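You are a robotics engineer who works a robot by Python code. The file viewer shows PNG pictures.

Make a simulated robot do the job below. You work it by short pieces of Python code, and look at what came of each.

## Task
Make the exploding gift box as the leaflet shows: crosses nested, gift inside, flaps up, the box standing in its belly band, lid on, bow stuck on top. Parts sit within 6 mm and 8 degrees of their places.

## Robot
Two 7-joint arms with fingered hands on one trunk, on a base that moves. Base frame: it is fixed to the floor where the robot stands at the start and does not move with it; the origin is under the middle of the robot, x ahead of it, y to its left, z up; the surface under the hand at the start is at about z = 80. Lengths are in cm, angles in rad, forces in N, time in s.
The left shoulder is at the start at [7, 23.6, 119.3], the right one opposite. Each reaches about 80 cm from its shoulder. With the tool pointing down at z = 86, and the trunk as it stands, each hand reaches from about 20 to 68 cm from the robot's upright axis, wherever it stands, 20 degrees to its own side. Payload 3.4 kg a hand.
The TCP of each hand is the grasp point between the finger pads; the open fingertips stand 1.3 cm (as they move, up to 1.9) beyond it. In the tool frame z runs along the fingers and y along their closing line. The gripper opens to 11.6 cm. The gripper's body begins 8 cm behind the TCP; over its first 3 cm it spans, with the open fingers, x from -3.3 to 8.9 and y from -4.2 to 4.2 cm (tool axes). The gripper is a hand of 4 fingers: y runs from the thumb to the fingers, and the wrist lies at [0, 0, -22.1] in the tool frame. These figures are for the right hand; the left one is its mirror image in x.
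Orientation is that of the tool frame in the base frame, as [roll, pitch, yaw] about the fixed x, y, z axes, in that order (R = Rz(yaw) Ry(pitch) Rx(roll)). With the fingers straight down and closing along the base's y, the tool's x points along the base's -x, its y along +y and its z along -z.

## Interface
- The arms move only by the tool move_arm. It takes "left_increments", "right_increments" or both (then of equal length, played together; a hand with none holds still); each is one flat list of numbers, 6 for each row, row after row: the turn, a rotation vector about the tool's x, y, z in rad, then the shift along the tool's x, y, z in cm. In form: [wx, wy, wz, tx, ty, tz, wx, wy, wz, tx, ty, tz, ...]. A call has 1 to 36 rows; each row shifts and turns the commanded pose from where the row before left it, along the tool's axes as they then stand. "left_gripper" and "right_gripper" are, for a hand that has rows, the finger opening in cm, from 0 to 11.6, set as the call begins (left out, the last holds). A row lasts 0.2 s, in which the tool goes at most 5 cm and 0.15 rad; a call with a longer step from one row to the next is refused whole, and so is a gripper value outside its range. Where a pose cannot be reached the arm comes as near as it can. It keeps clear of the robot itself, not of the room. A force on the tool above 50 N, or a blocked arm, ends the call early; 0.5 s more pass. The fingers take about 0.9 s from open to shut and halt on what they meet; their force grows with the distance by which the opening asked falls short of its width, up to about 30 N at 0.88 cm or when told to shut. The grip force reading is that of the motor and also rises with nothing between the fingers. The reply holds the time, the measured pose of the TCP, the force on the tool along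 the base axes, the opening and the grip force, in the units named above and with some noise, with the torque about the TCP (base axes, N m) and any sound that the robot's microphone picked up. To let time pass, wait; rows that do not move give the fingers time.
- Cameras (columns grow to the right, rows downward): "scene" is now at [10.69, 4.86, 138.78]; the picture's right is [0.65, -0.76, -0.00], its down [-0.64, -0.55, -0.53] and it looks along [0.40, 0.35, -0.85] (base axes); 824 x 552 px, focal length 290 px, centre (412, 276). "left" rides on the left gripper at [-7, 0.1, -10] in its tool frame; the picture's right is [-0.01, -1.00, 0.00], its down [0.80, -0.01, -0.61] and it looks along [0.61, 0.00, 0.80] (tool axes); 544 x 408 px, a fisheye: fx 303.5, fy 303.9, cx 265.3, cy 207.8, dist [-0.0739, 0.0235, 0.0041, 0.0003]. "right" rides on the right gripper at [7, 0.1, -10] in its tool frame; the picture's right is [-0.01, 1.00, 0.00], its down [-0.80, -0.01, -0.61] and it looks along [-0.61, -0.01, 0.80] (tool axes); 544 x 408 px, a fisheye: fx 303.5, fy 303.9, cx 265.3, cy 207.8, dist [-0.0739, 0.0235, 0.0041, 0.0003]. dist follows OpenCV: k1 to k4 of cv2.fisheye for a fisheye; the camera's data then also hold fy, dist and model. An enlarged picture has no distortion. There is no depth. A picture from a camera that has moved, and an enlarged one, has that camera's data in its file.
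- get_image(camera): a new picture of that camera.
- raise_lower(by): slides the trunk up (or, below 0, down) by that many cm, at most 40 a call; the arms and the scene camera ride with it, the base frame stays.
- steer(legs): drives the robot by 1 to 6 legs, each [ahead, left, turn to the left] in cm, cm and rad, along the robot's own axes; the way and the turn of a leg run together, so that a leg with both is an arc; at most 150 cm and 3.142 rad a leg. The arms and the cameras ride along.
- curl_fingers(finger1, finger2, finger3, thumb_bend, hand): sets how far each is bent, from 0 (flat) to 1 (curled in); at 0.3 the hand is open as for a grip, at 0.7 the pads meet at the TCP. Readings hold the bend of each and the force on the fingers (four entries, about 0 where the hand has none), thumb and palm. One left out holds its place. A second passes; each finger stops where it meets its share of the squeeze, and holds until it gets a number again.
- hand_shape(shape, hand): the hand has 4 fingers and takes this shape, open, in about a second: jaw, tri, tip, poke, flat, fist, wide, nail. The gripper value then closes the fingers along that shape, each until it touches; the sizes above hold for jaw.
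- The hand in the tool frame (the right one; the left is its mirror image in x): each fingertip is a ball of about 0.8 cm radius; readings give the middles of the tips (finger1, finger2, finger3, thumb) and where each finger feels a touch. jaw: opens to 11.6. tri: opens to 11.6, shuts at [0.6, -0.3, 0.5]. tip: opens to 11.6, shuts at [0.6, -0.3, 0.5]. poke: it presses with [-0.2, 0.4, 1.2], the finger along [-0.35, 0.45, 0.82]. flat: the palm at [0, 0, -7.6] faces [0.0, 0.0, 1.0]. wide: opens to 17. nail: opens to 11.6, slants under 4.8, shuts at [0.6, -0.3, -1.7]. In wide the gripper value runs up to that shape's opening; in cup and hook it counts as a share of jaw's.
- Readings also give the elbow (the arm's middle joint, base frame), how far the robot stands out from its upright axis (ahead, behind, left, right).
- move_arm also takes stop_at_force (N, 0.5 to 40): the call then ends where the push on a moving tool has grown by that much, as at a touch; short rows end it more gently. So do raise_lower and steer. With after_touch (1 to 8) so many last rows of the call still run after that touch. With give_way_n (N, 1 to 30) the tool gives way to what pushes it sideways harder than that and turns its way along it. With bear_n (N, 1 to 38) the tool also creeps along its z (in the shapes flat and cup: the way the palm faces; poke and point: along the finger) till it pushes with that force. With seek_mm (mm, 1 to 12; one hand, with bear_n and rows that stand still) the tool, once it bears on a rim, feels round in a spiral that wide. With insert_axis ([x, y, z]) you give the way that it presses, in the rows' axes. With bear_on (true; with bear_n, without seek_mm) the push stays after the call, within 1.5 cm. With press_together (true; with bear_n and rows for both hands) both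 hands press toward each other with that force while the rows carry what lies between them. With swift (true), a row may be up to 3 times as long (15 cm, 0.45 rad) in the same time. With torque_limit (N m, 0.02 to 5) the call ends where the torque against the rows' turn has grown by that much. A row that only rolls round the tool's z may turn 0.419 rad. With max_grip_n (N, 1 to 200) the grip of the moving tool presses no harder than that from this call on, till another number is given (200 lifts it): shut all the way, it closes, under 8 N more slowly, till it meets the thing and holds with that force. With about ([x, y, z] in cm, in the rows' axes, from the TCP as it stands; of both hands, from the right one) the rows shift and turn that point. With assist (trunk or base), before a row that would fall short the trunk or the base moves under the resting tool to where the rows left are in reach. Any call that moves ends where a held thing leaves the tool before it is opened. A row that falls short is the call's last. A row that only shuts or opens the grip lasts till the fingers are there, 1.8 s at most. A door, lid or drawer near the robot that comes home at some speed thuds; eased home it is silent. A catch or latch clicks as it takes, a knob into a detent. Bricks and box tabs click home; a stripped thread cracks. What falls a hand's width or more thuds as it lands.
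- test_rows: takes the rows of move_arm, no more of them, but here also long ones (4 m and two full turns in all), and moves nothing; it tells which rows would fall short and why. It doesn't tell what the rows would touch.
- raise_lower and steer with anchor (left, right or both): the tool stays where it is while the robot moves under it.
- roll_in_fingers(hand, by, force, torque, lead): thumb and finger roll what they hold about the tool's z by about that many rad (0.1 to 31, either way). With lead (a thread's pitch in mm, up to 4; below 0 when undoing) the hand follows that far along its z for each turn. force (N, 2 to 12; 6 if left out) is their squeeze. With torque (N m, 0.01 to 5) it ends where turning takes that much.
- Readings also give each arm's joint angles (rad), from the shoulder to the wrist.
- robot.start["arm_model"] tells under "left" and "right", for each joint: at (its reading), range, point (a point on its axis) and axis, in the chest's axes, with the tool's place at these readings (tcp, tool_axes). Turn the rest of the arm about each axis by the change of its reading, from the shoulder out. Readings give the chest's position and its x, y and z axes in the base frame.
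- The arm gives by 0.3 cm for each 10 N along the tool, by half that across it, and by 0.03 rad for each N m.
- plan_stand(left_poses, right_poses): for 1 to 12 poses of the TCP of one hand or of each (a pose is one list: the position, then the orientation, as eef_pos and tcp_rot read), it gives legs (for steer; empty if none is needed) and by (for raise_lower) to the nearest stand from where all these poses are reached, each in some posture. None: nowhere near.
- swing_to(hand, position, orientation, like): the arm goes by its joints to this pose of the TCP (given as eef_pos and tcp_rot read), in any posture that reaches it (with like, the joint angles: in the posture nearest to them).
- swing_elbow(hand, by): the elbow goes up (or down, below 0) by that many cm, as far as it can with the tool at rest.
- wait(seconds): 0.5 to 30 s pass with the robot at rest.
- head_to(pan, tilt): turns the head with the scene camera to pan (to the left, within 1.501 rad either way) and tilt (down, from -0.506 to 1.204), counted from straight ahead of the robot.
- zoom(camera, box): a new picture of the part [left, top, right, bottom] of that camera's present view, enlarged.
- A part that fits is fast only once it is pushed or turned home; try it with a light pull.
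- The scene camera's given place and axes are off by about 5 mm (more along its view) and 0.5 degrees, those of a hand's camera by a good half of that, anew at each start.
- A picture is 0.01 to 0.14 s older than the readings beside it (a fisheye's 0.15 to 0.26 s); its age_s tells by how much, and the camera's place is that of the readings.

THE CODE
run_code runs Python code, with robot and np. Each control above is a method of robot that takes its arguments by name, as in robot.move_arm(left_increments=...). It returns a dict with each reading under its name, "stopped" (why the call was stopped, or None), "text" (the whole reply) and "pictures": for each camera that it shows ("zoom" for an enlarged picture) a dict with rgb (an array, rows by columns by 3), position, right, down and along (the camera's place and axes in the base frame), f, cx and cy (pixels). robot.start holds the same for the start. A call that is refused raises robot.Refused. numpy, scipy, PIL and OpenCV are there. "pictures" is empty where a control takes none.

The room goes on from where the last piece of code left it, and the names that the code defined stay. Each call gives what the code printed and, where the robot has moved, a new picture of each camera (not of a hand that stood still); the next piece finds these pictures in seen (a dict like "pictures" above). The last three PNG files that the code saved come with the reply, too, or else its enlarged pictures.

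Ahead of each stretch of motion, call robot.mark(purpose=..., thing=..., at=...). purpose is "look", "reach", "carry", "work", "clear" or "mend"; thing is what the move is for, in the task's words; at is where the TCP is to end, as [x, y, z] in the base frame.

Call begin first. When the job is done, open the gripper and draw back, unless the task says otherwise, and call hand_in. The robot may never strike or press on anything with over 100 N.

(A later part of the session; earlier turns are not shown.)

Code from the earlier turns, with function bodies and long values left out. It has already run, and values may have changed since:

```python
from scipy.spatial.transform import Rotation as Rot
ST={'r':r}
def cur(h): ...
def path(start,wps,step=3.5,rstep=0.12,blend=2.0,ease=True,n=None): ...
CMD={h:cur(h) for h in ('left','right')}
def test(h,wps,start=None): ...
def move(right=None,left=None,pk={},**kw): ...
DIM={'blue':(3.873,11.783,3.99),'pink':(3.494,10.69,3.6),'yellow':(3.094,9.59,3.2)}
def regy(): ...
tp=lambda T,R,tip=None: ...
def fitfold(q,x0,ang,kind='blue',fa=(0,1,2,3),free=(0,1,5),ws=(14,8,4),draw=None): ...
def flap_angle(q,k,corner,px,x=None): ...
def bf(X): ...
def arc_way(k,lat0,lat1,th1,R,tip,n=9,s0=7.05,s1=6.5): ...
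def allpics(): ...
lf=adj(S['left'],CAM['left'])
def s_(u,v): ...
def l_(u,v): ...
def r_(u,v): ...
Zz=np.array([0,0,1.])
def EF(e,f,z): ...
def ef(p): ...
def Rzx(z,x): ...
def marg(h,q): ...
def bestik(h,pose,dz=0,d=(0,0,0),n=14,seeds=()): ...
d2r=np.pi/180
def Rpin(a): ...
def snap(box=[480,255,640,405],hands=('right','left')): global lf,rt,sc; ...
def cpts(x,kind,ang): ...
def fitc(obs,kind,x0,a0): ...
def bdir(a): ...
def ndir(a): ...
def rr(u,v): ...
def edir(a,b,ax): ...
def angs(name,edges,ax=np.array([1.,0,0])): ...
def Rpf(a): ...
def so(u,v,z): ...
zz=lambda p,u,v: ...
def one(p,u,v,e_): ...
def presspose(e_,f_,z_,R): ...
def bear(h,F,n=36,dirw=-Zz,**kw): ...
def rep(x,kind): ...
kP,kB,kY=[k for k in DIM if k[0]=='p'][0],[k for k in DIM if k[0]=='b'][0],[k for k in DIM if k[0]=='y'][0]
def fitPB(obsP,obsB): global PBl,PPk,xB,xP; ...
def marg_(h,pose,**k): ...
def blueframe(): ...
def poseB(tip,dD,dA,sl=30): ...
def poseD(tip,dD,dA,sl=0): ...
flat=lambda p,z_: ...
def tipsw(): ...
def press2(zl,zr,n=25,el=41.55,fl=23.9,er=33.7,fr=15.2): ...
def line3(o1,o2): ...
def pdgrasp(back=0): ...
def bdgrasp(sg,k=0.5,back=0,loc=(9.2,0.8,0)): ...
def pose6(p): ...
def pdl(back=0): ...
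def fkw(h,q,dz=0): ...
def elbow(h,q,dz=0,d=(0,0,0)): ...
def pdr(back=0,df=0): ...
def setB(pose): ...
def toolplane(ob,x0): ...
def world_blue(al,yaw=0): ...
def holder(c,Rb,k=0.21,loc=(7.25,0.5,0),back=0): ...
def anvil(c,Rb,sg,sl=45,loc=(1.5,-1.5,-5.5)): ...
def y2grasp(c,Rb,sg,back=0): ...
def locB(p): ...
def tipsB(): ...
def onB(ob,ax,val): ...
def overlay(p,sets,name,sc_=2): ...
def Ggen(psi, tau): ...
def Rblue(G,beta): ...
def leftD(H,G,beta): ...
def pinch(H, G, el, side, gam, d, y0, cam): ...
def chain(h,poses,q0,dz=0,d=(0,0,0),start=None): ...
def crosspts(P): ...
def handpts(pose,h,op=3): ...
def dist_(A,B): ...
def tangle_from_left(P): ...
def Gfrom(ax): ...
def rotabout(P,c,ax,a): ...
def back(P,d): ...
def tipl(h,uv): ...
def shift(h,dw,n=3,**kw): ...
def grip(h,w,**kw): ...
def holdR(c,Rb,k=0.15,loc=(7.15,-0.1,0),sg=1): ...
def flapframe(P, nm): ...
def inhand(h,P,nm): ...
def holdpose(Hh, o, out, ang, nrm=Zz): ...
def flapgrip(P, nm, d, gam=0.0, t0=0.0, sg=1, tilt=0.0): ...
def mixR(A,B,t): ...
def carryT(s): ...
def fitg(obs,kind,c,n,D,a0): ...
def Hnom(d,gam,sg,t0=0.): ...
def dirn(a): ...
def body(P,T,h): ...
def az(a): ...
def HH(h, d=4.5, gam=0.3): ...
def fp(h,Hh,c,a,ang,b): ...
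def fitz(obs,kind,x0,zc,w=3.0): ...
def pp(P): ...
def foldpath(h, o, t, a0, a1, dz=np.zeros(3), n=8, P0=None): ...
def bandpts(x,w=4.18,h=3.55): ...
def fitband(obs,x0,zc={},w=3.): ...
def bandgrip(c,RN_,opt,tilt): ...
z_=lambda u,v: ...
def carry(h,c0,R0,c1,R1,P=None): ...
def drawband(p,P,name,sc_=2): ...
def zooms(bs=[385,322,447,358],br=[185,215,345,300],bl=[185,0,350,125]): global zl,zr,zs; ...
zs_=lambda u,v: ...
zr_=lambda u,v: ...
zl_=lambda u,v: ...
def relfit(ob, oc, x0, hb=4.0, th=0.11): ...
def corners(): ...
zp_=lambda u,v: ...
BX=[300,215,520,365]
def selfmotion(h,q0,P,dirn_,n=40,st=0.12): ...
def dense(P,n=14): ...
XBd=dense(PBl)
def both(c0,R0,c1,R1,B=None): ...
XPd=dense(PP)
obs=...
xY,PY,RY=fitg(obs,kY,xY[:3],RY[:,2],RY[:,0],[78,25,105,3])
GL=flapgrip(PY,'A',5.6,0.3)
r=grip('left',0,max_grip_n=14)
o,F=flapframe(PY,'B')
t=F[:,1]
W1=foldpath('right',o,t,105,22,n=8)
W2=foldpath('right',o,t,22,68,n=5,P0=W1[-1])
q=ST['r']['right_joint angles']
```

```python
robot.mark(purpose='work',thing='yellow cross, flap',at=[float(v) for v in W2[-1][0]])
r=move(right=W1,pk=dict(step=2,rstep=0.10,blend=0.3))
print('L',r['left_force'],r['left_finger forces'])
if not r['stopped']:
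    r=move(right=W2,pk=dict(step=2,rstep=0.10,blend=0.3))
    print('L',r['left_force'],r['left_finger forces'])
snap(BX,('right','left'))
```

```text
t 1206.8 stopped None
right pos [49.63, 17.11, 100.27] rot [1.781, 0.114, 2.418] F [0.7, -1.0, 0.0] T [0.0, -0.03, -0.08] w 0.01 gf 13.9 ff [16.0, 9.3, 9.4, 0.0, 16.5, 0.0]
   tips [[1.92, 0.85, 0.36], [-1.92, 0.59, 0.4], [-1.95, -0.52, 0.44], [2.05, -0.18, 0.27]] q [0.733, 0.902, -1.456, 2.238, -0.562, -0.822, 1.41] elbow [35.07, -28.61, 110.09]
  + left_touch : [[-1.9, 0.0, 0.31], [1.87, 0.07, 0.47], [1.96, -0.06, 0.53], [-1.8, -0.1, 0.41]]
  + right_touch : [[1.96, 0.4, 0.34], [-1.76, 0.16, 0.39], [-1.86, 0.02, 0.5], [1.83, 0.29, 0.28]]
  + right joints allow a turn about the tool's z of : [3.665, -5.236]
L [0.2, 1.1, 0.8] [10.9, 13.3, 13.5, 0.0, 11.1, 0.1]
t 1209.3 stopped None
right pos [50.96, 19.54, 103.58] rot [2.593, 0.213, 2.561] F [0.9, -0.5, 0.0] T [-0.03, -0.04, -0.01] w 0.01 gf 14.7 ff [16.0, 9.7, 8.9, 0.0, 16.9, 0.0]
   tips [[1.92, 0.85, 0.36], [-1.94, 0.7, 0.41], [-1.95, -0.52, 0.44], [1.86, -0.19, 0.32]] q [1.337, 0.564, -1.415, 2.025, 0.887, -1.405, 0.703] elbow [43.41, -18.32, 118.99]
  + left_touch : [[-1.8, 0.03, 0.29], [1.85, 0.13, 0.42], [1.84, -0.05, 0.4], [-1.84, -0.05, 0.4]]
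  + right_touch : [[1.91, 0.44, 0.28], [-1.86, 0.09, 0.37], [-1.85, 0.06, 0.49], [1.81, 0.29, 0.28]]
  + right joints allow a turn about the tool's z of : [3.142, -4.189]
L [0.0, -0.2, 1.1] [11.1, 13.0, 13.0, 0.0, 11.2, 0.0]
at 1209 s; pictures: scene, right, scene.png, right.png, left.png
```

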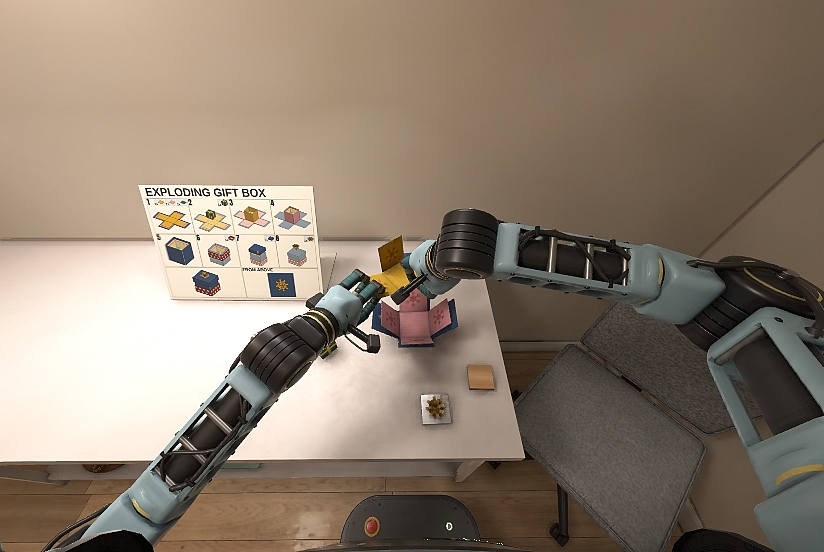

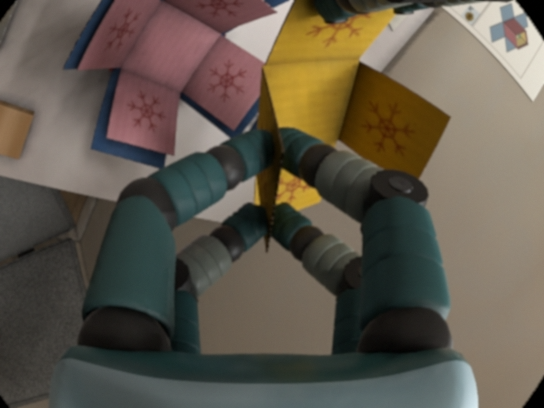

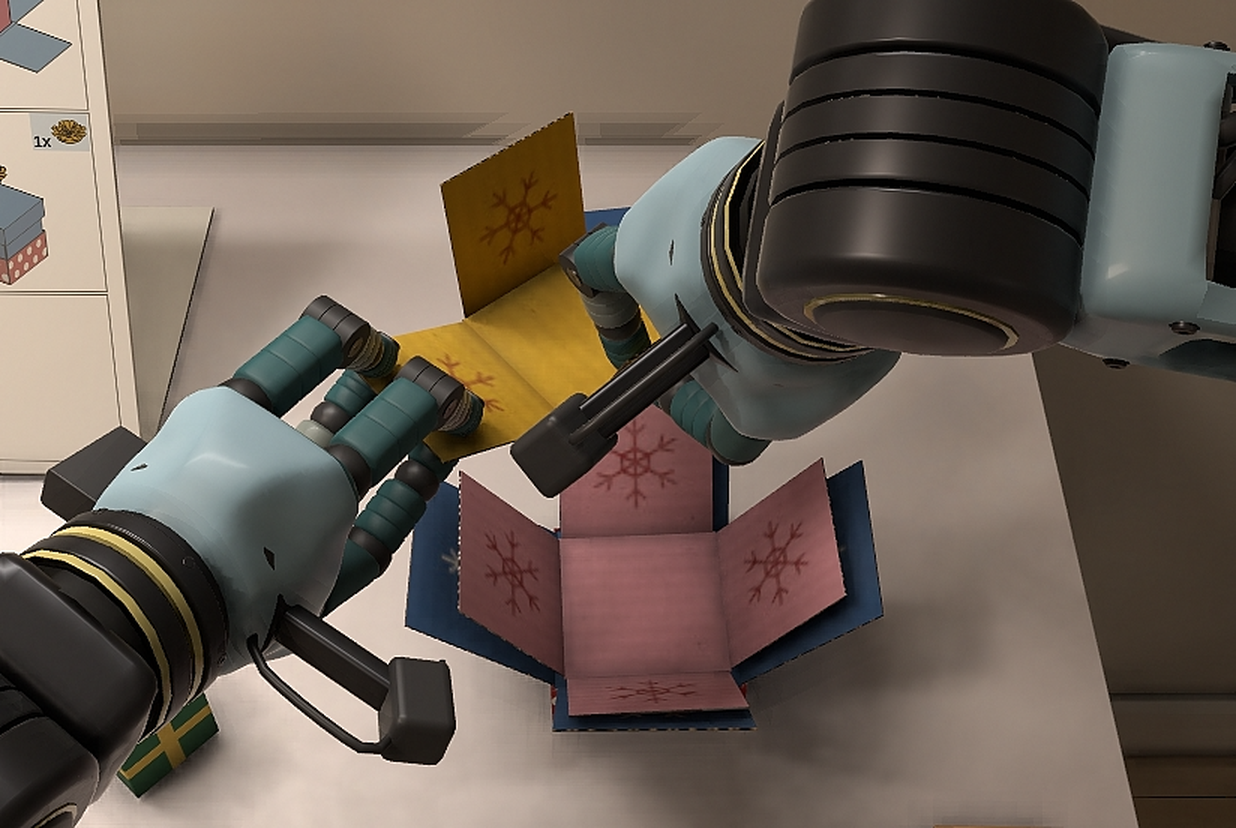

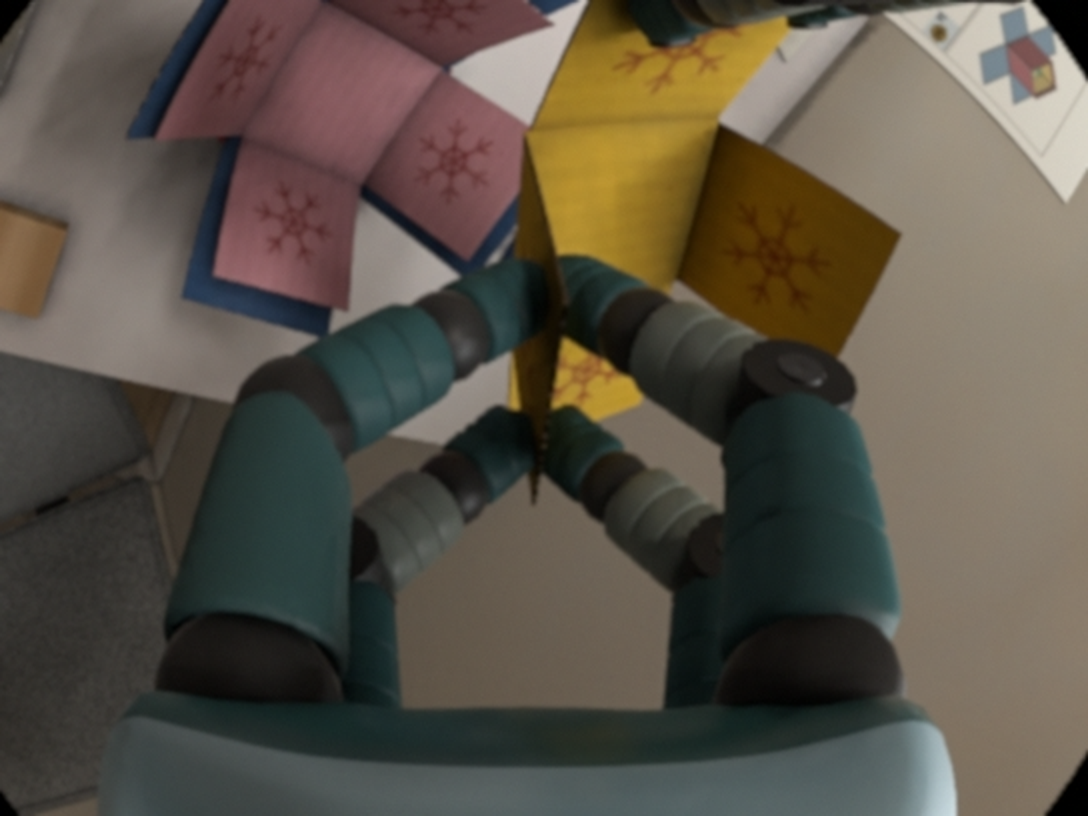

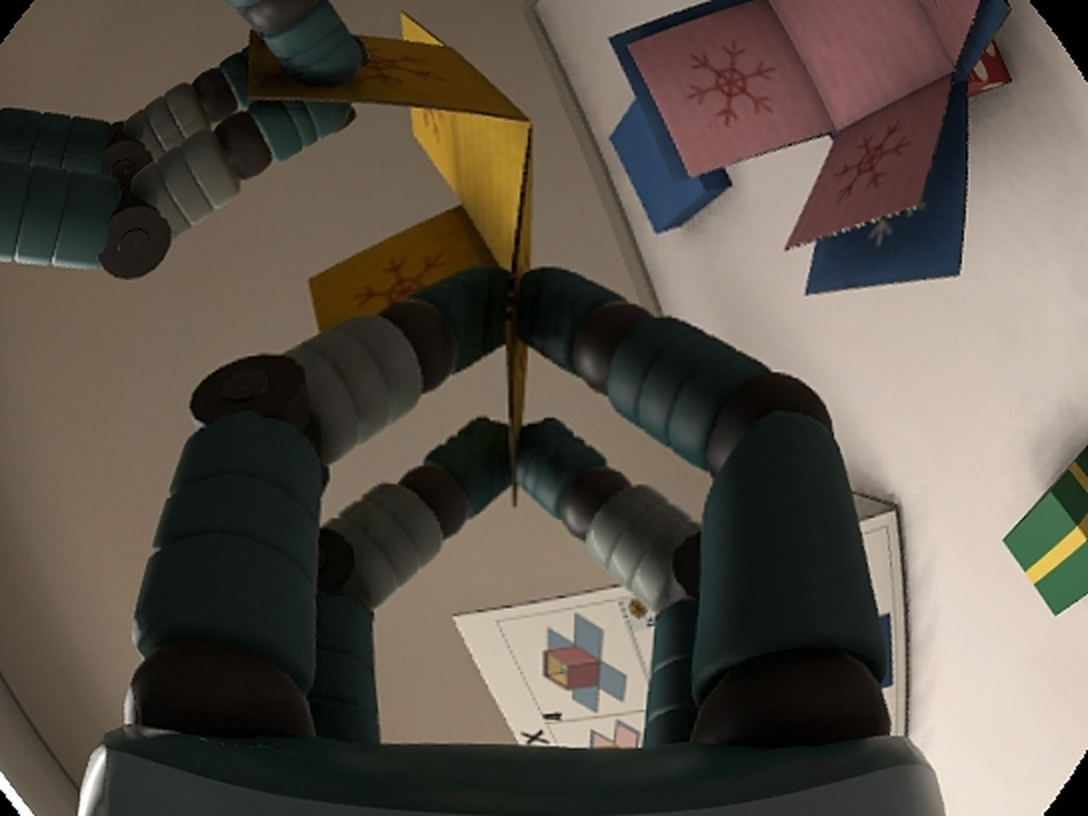

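```python
P=CMD['right'];Pb=(P[0]-4.0*P[1][:,2],P[1])
robot.mark(purpose='clear',thing='yellow cross, flap',at=[float(v) for v in Pb[0]])
r=grip('right',1.2)
r=move(right=[Pb],pk=dict(step=1.2),right_gripper=3.0)
snap(BX,('right','left'))
```

```text
right w 1.29 [0.0, 0.0, 0.1, 0.0, 0.0, 0.0] F [0.0, 0.1, 1.2] None
t 1211.8 stopped None
right pos [49.19, 18.21, 107.05] rot [2.591, 0.213, 2.559] F [-1.1, 0.5, 0.5] T [0.01, 0.03, 0.0] w 3.08 gf 0.1 ff [0.0, 0.0, 0.0, 0.0, 0.0, 0.0]
   tips [[1.82, 2.34, 0.52], [-1.9, 2.29, 0.48], [-1.87, -2.29, 0.5], [1.86, -2.28, 0.35]] q [1.382, 0.595, -1.354, 2.121, 0.962, -1.491, 0.728] elbow [43.28, -19.21, 120.43]
  + left_touch : [[-1.96, -0.07, 0.3], [1.94, 0.13, 0.41], [1.98, 0.06, 0.39], [-1.79, -0.08, 0.41]]
  + right joints allow a turn about the tool's z of : [3.142, -4.014]
at 1212 s; pictures: scene, right, scene.png, right.png, left.png
```

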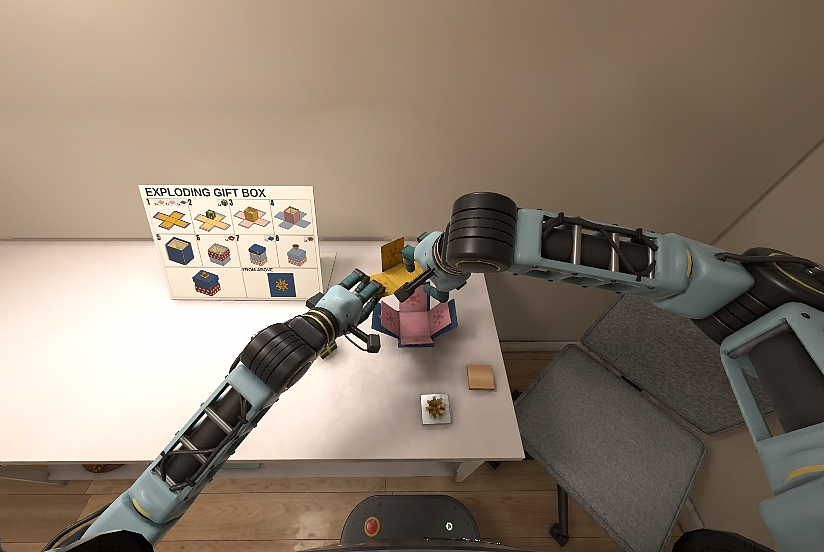

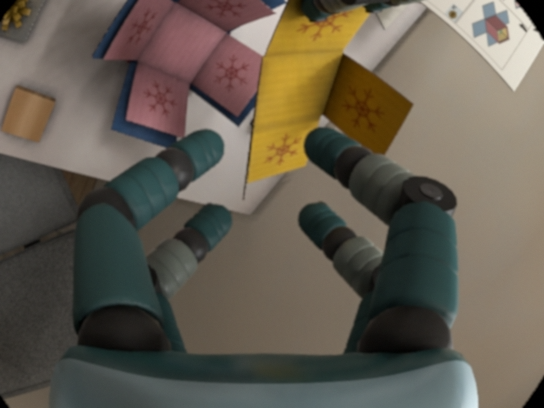

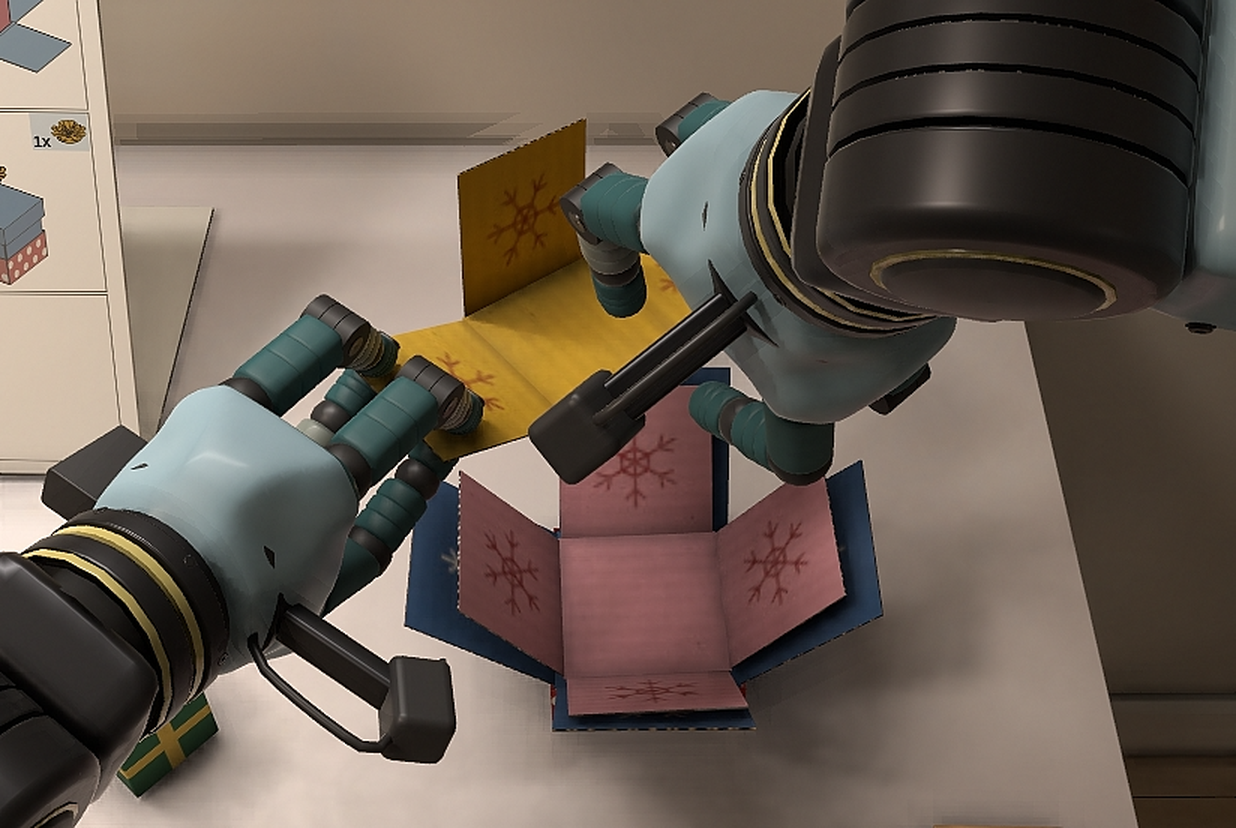

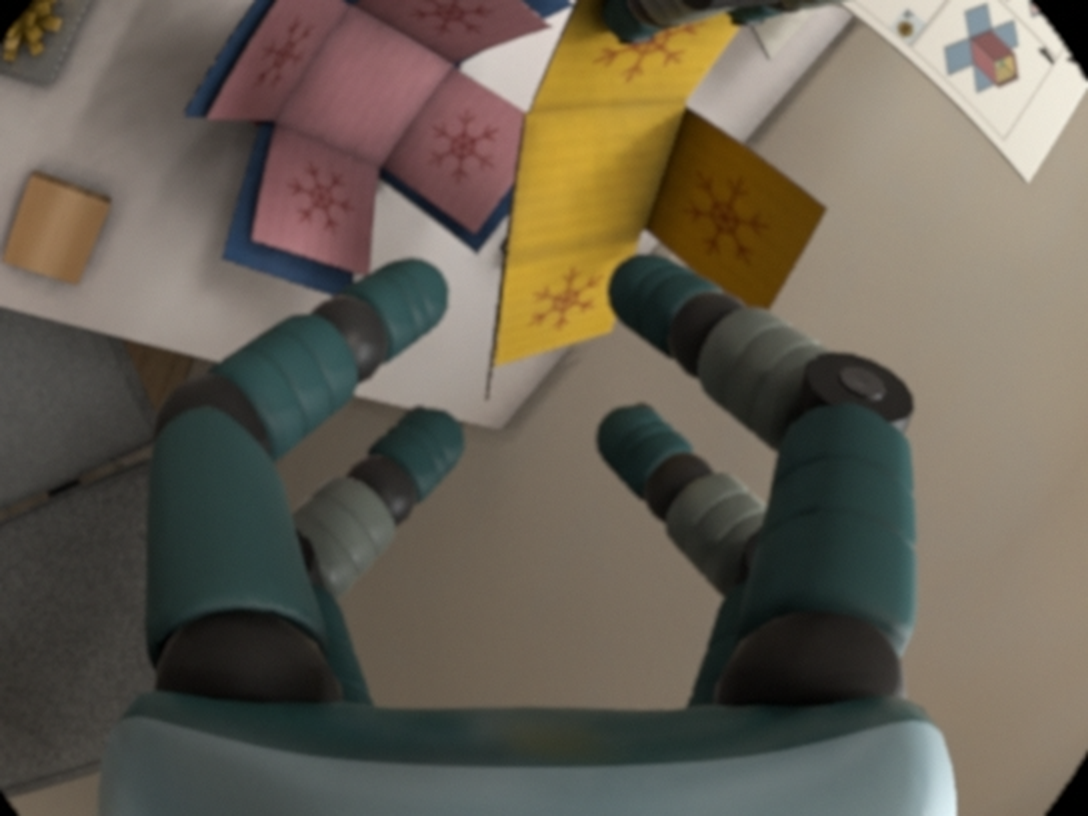

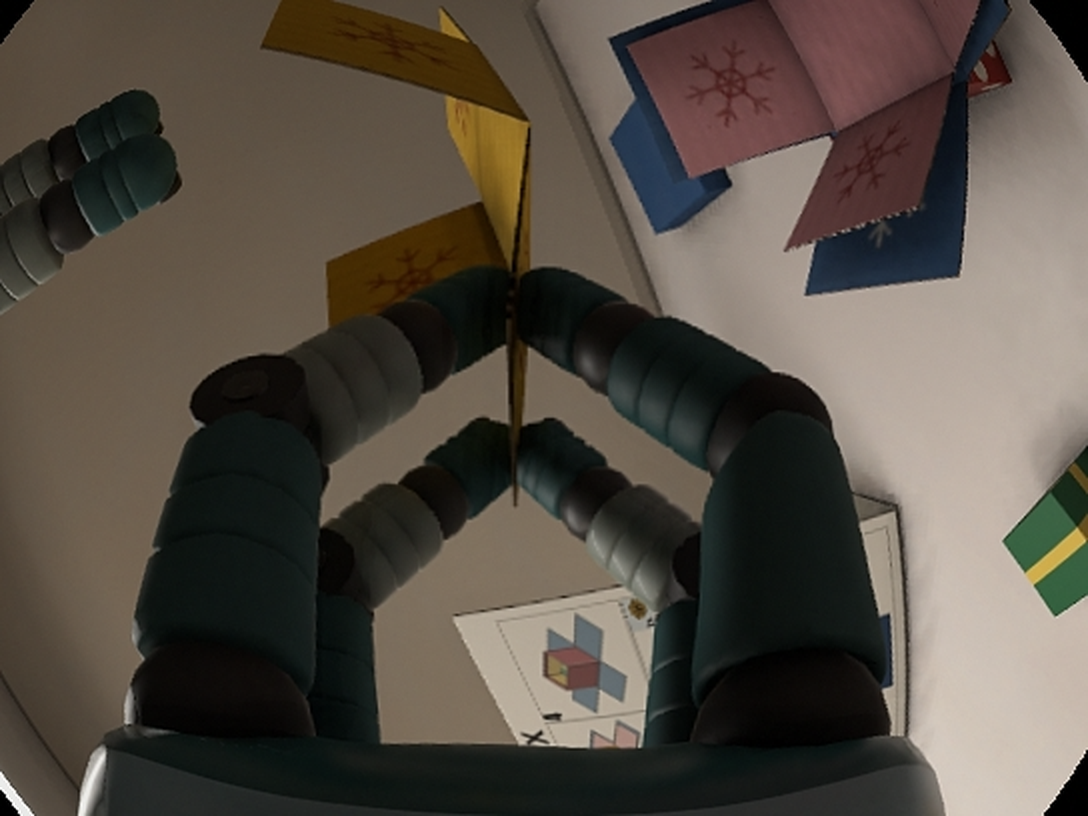

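```python
obs={'AhD':[s_(467,318),r_(686,106)],'AhB':[r_(527,113),l_(529,122)],'DtA':[s_(458,173),r_(826,208),l_(326,262)],'DtC':[s_(585,119)],'DhC':[r_(647,229),l_(481,201)],
'BtA':[l_(261,47)],'BtC':[r_(487,400)],'CtB':[l_(441,7),r_(496,366)],'CtD':[r_(612,330)]}
xY,PY,RY=fitg(obs,kY,xY[:3],RY[:,2],RY[:,0],[78,18,62,3])
HlY=inhand('left',PY,'A');print(HlY)
overlay(lf,[(PY,(255,0,0))],'ol.png',2)
```

```text
[0.07 0.08 0.14 0.04 0.13 0.08 3.65 0.13 0.02 0.11 0.16 0.13 0.13 0.07 0.04]
yellow c [58.91  5.83 98.74] n [ 0.04 -0.17  0.99] D [0.75 0.65 0.08] ang DABC [78. 18. 61.  1.]
   {'DhC': [63.4, 5.6, 98.5], 'DhA': [59.3, 10.2, 99.5], 'BhC': [58.5, 1.5, 98.0], 'BhA': [54.5, 6.0, 98.9], 'DtC': [64.6, 5.4, 104.8], 'DtA': [60.5, 10.0, 105.7], 'CtD': [67.5, 0.8, 97.7], 'CtB': [62.9, -3.3, 97.2]}
(array([ 5.52, -0.15, -0.06]), array([[ 0.29,  0.03, -0.96],
       [-0.96, -0.  , -0.29],
       [-0.01,  1.  ,  0.03]]))
at 1212 s; pictures: ol.png
```

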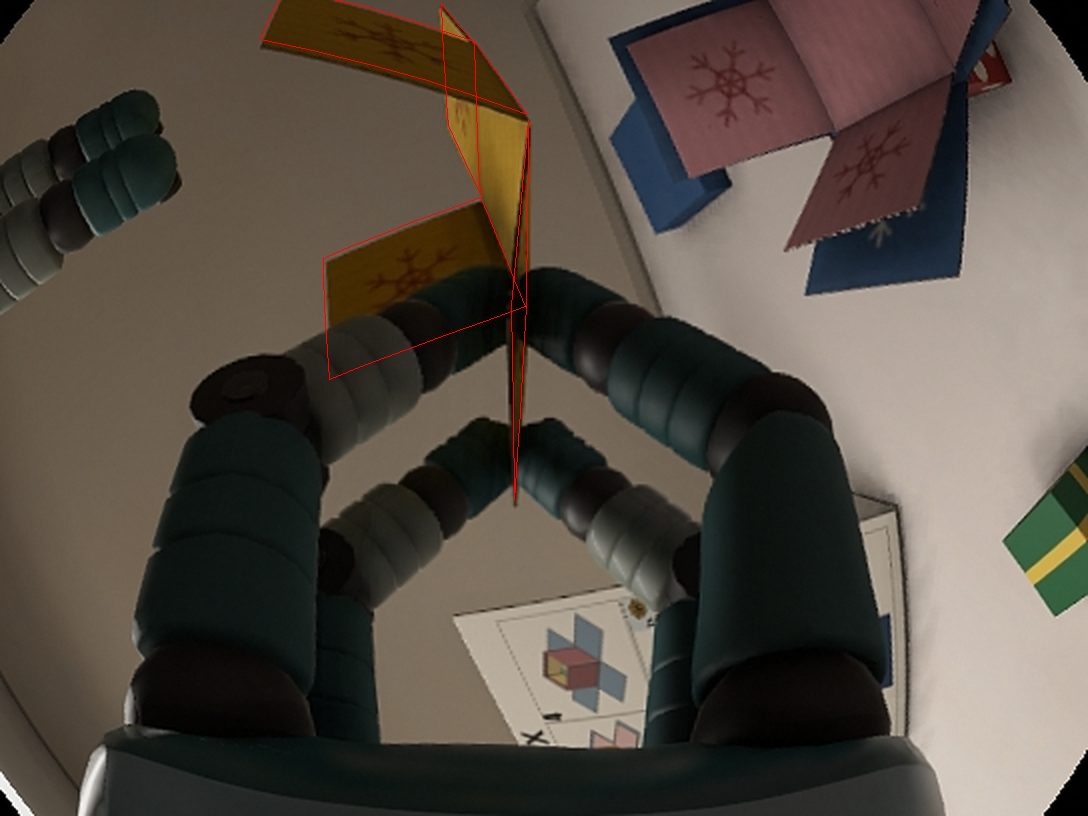

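```python
bY=3.2
print(DIM[kY])
qL=ST['r']['left_joint angles'];qR=ST['r']['right_joint angles']
Cc=EF(56.5,3.5,99)
def Rcross(tilt):  # A to az 90, D far; tilt>0 lifts the C side
    R0=np.c_[az(0),az(90),Zz];return Rot.from_rotvec(-az(0)*tilt*d2r).as_matrix()@R0
for tilt in (0,8,16):
    R1=Rcross(tilt);x1=np.r_[Cc,Rot.from_matrix(R1).as_rotvec(),xY[6:]];P1=cpts(x1[:6],kY,x1[6:])
    L1=carry('left',xY[:3],RY,Cc,R1)
    GR=flapgrip(P1,'C',5.6,-0.3);GR0=(GR[0]-4.5*GR[1][:,2],GR[1])
    Pm=(EF(54,-10,107.5),mixR(CMD['right'][1],GR0[1],0.6))
    print(tilt,'CtD',ef(P1['CtD']).round(1),'L',pp(L1));print('  R',pp(GR))
    print('  L',chain('left',[L1],qL,start=CMD['left']))
    print('  R',chain('right',[Pm,GR0,GR],qR,start=CMD['right']))
    print('  clr',dist_(handpts(GR0,'right',3.5),XBd),dist_(handpts(L1,'left',0),XBd))
```

```text
(3.094, 9.59, 3.2)
0 CtD [59.6 -6.1 99.1] L p [ 56.66  12.05 100.53] z [ 0.29 -0.92 -0.26] y [ 0.   -0.27  0.96] x [0.96 0.28 0.08]
  R p [56.5  -5.3  99.11] z [ 0.3   0.96 -0.02] y [0.   0.02 1.  ] x [-0.96  0.3  -0.01]
  L [(0.79, 0.0, [0.28, 0.59, -0.36, 1.72, 1.75, -0.96, -1.21])]
  R [(0.41, 0.0, [0.87, 1.32, -1.06, 2.1, 1.96, -0.45, -0.71]), (0.3, 0.0, [0.35, 0.83, -0.62, 1.49, 2.56, -0.96, -1.78]), (0.36, 0.0, [0.42, 0.74, -0.69, 1.47, 2.5, -0.88, -1.75])]
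  clr 7.201602289962536 8.549482221217794
8 CtD [ 59.6  -6.  100.4] L p [56.66 12.18 99.33] z [ 0.29 -0.95 -0.13] y [ 0.   -0.14  0.99] x [0.96 0.29 0.04]
  R p [ 56.5   -5.2  100.33] z [ 0.3   0.94 -0.15] y [0.   0.16 0.99] x [-0.96  0.29 -0.05]
  L [(0.88, 0.0, [0.21, 0.48, -0.27, 1.62, 1.86, -1.02, -1.38])]
  R [(0.4, 0.0, [0.99, 1.32, -1.15, 2.11, 1.82, -0.51, -0.57]), (0.35, 0.0, [0.46, 0.97, -0.74, 1.62, 2.51, -0.84, -1.67]), (0.43, 0.0, [0.53, 0.86, -0.81, 1.59, 2.43, -0.77, -1.62])]
  clr 8.897621979196197 6.837251160154674
16 CtD [ 59.6  -5.7 101.8] L p [56.66 12.14 98.12] z [ 0.29 -0.96  0.  ] y [0. 0. 1.] x [ 0.96  0.29 -0.  ]
  R p [ 56.5   -4.93 101.53] z [ 0.3   0.91 -0.28] y [0.   0.29 0.96] x [-0.96  0.28 -0.09]
  L [(0.76, 0.0, [0.18, 0.36, -0.19, 1.49, 1.93, -1.11, -1.52])]
  R [(0.39, 0.0, [1.07, 1.3, -1.18, 2.12, 1.7, -0.6, -0.46]), (0.47, 0.0, [0.62, 1.06, -0.86, 1.74, 2.4, -0.76, -1.5]), (0.56, 0.0, [0.68, 0.94, -0.94, 1.69, 2.3, -0.69, -1.44])]
  clr 10.555055856222884 5.1124621301303055
at 1212 s; pictures: none, as the robot has not moved
```

```python
R1=Rcross(5);x1=np.r_[Cc,Rot.from_matrix(R1).as_rotvec(),xY[6:]];P1=cpts(x1[:6],kY,x1[6:])
L1=carry('left',xY[:3],RY,Cc,R1)
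GR=flapgrip(P1,'C',5.6,-0.3);GR0=(GR[0]-4.2*GR[1][:,2],GR[1])
Pm=(EF(53.5,-10,106.5),mixR(CMD['right'][1],GR0[1],0.6))
pk=dict(step=2.2,rstep=0.10,blend=3)
pr=path(CMD['right'],[Pm,GR0],**pk);n=len(pr);pl=path(CMD['left'],[L1],**{**pk,'n':n})
out=[]
for a,b in zip(pr,pl):
    Q=b[1]@CMD['left'][1].T;Pk={k:b[0]+Q@(v-CMD['left'][0]) for k,v in PY.items()}
    out.append(round(dist_(handpts(a,'right',3.2),dense(Pk)),1))
print(n,out)
test('right',[Pm,GR0])
if min(out)>0.8:
    robot.mark(purpose='reach',thing='yellow cross, flap',at=[float(v) for v in GR0[0]])
    r=move(right=[Pm,GR0],left=[L1],pk=pk,right_gripper=3.2)
    robot.wait(seconds=0.5)
    snap(BX,('right','left'))
```

```text
14 [2.4, 2.7, 3.0, 3.4, 3.6, 4.3, 5.4, 6.2, 5.6, 4.2, 2.8, 2.0, 2.2, 2.4]
every row is in reach
right fingertips at the last pose, as now bent (base frame): [[53.1, 9.8, 102.5], [56.9, 9.9, 102.6], [57.1, 9.4, 98.0], [53.4, 9.2, 97.9]]
t 1215.8 stopped None
right pos [55.22, 9.13, 100.38] rot [1.672, 0.029, -3.118] F [0.6, -0.3, 0.2] T [0.04, 0.0, 0.0] w 3.28 gf 0.0 ff [0.1, 0.0, 0.2, 0.0, 0.0, 0.1]
   tips [[1.87, 2.34, 0.52], [-1.89, 2.39, 0.53], [-1.94, -2.41, 0.5], [1.81, -2.46, 0.4]] q [0.476, 0.974, -0.799, 1.606, 2.637, -0.831, -1.77] elbow [32.08, -31.25, 109.69]
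left pos [49.81, 29.64, 99.74] rot [1.758, -0.047, 0.615] F [0.5, 0.9, 0.6] T [-0.02, 0.0, 0.0] w 0.01 gf 14.3 ff [10.7, 13.5, 13.4, 0.1, 10.8, 0.0]
   tips [[-1.87, 0.52, 0.37], [1.95, 0.59, 0.45], [1.81, -0.43, 0.37], [-1.74, -0.64, 0.28]] q [0.424, 0.812, -0.682, 1.679, 2.206, -0.724, -1.454] elbow [7.07, 51.85, 106.52]
  + left_touch : [[-1.86, -0.09, 0.26], [1.96, 0.07, 0.39], [1.9, 0.03, 0.41], [-1.79, -0.03, 0.38]]
  + left joints allow a turn about the tool's z of : [1.745, -4.887]
  + right joints allow a turn about the tool's z of : [4.887, -1.571]
at 1216 s; pictures: scene, right, left, scene.png, right.png, left.png
```

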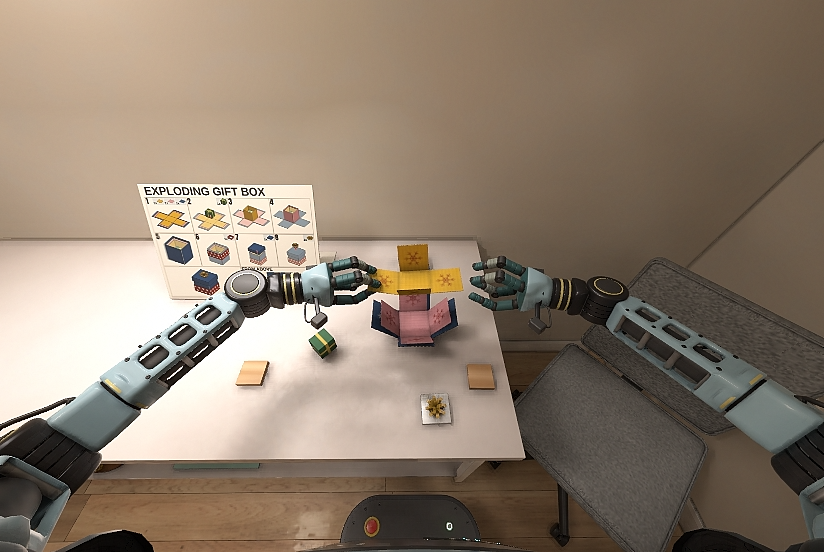

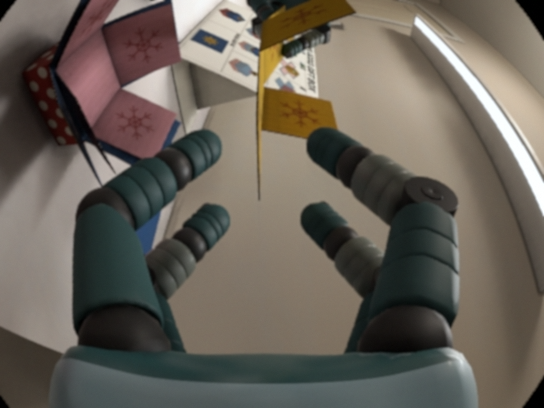

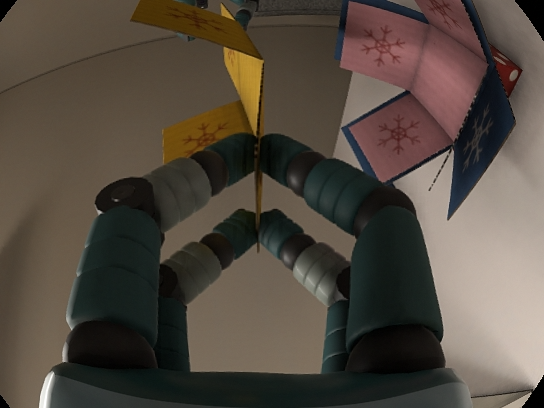

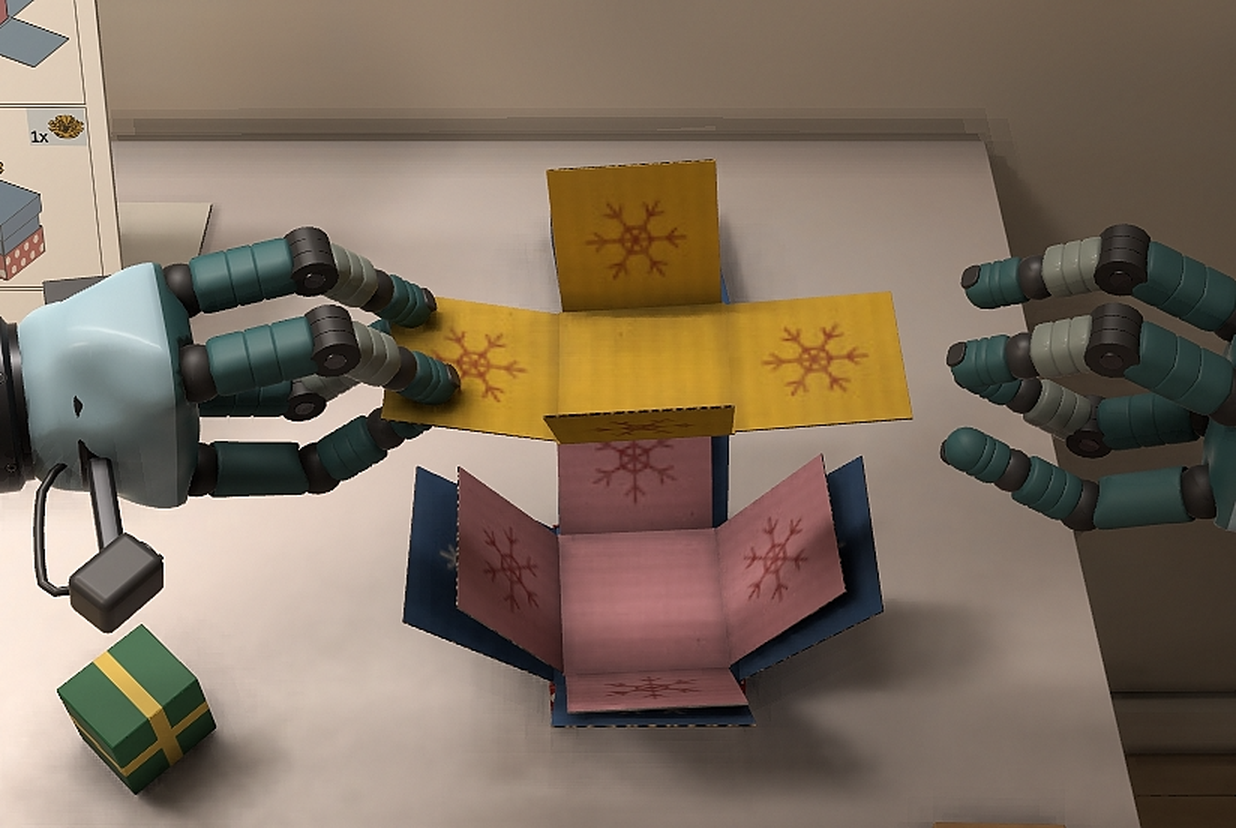

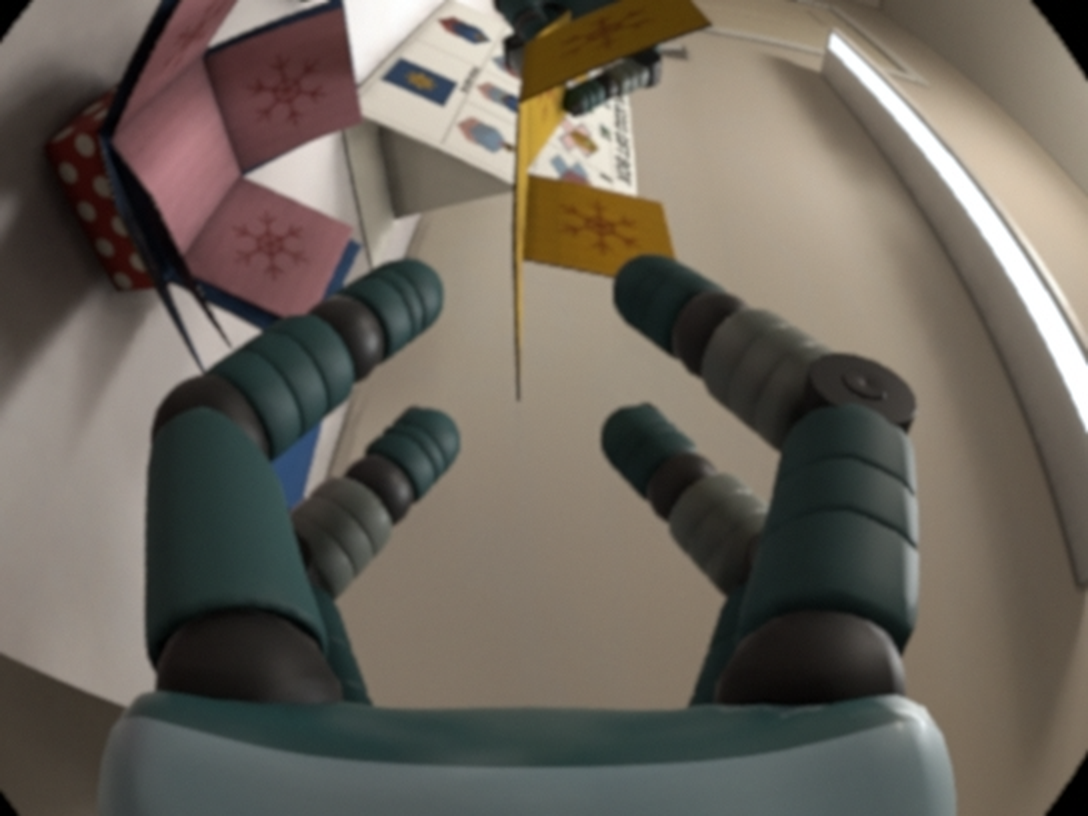

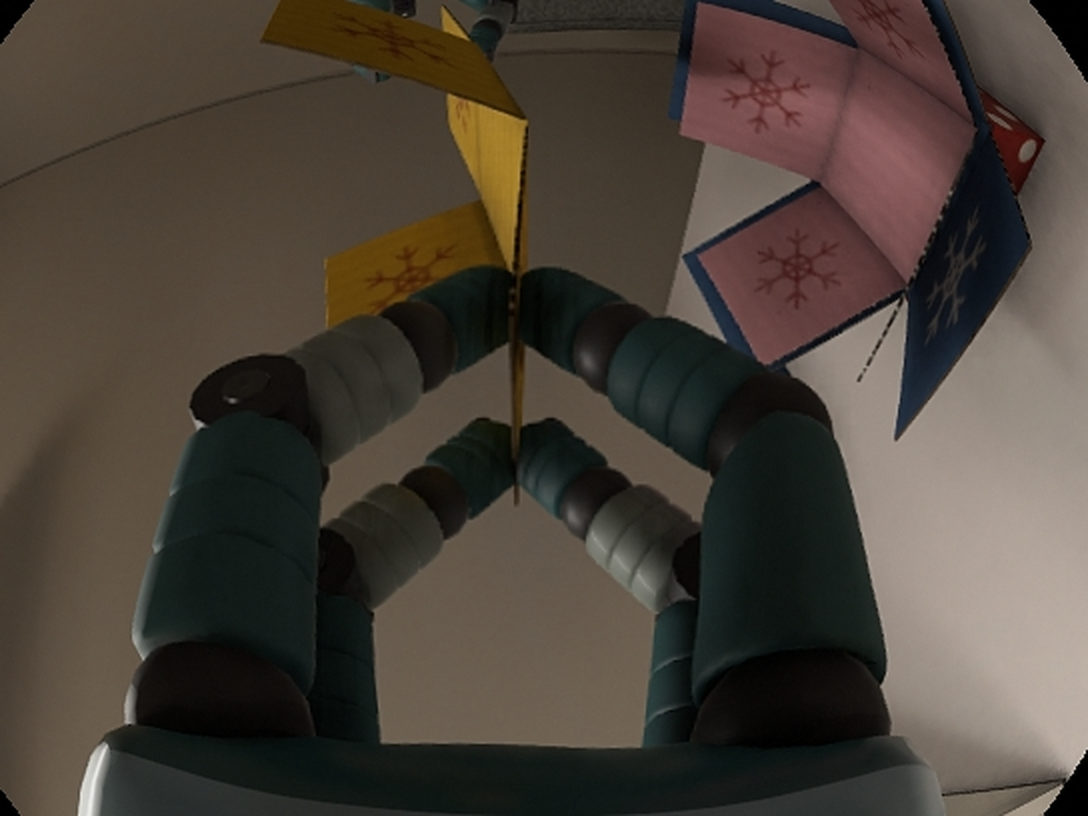

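```python
obs={'DtA':[s_(546,170),r_(662,202)],'DtC':[s_(716,159),l_(326,259)],'DhA':[s_(560,311)],'DhC':[s_(720,304),r_(525,259),l_(481,201)],'CtD':[s_(891,291),r_(519,402)],'CtB':[s_(912,419),l_(442,6)],
'BtA':[s_(543,417),l_(261,41)],'BtC':[s_(734,405),r_(711,25)],'AtB':[s_(381,420)],'AtD':[l_(517,506)],'AhB':[s_(555,441),l_(528,120)]}
xY,PY,RY=fitg(obs,kY,Cc,R1[:,2],R1[:,0],[78,18,61,1])
HlY=inhand('left',PY,'A');print(HlY)
GR=flapgrip(PY,'C',5.6,-0.3);print(pp(GR))
p,R=cur('right');print('GR in tool',(R.T@(GR[0]-p)).round(2),Rot.from_matrix(R.T@GR[1]).as_rotvec().round(3))
robot.mark(purpose='reach',thing='yellow cross, flap',at=[float(v) for v in GR[0]])
r=move(right=[GR],pk=dict(step=1.5,rstep=0.08),right_gripper=2.0)
snap(BX,('right',))
```

```text
[0.04 0.04 0.02 0.03 0.07 0.07 0.15 0.05 0.02 0.17 0.05 0.06 0.06 0.03 0.02 0.06 0.02 0.03 0.09 0.11]
yellow c [56.67  3.49 98.96] n [-0.    0.07  1.  ] D [ 1. -0.  0.] ang DABC [77. 16. 61.  2.]
   {'DhC': [59.9, 0.4, 99.2], 'DhA': [59.9, 6.6, 98.8], 'BhC': [53.5, 0.4, 99.2], 'BhA': [53.5, 6.6, 98.7], 'DtC': [61.2, 0.8, 105.4], 'DtA': [61.3, 7.0, 105.0], 'CtD': [59.7, -6.1, 99.9], 'CtB': [53.5, -6.0, 99.8]}
(array([ 5.54,  0.02, -0.17]), array([[ 0.29,  0.02, -0.96],
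       [-0.96, -0.01, -0.29],
       [-0.02,  1.  ,  0.02]]))
p [56.63 -5.27 99.77] z [ 0.3   0.95 -0.1 ] y [-0.    0.11  0.99] x [-0.95  0.3  -0.03]
GR in tool [-0.2  -0.21  4.04] [-0. -0. -0.]
t 1217.9 stopped None
right pos [55.15, 13.25, 99.75] rot [1.672, 0.029, -3.118] F [0.5, 0.7, 0.0] T [0.0, -0.03, -0.01] w 1.89 gf 0.0 ff [0.0, 0.0, 0.1, 0.0, 0.0, 0.0]
   tips [[1.87, 1.81, 0.53], [-1.96, 1.76, 0.49], [-1.89, -1.77, 0.51], [1.82, -1.8, 0.52]] q [0.463, 0.822, -0.74, 1.576, 2.447, -0.801, -1.656] elbow [32.59, -28.78, 107.32]
  + left_touch : [[-1.96, -0.06, 0.31], [1.97, 0.07, 0.49], [1.91, -0.02, 0.43], [-1.81, -0.06, 0.41]]
  + right joints allow a turn about the tool's z of : [4.887, -1.571]
at 1218 s; pictures: scene, right, scene.png, right.png
```

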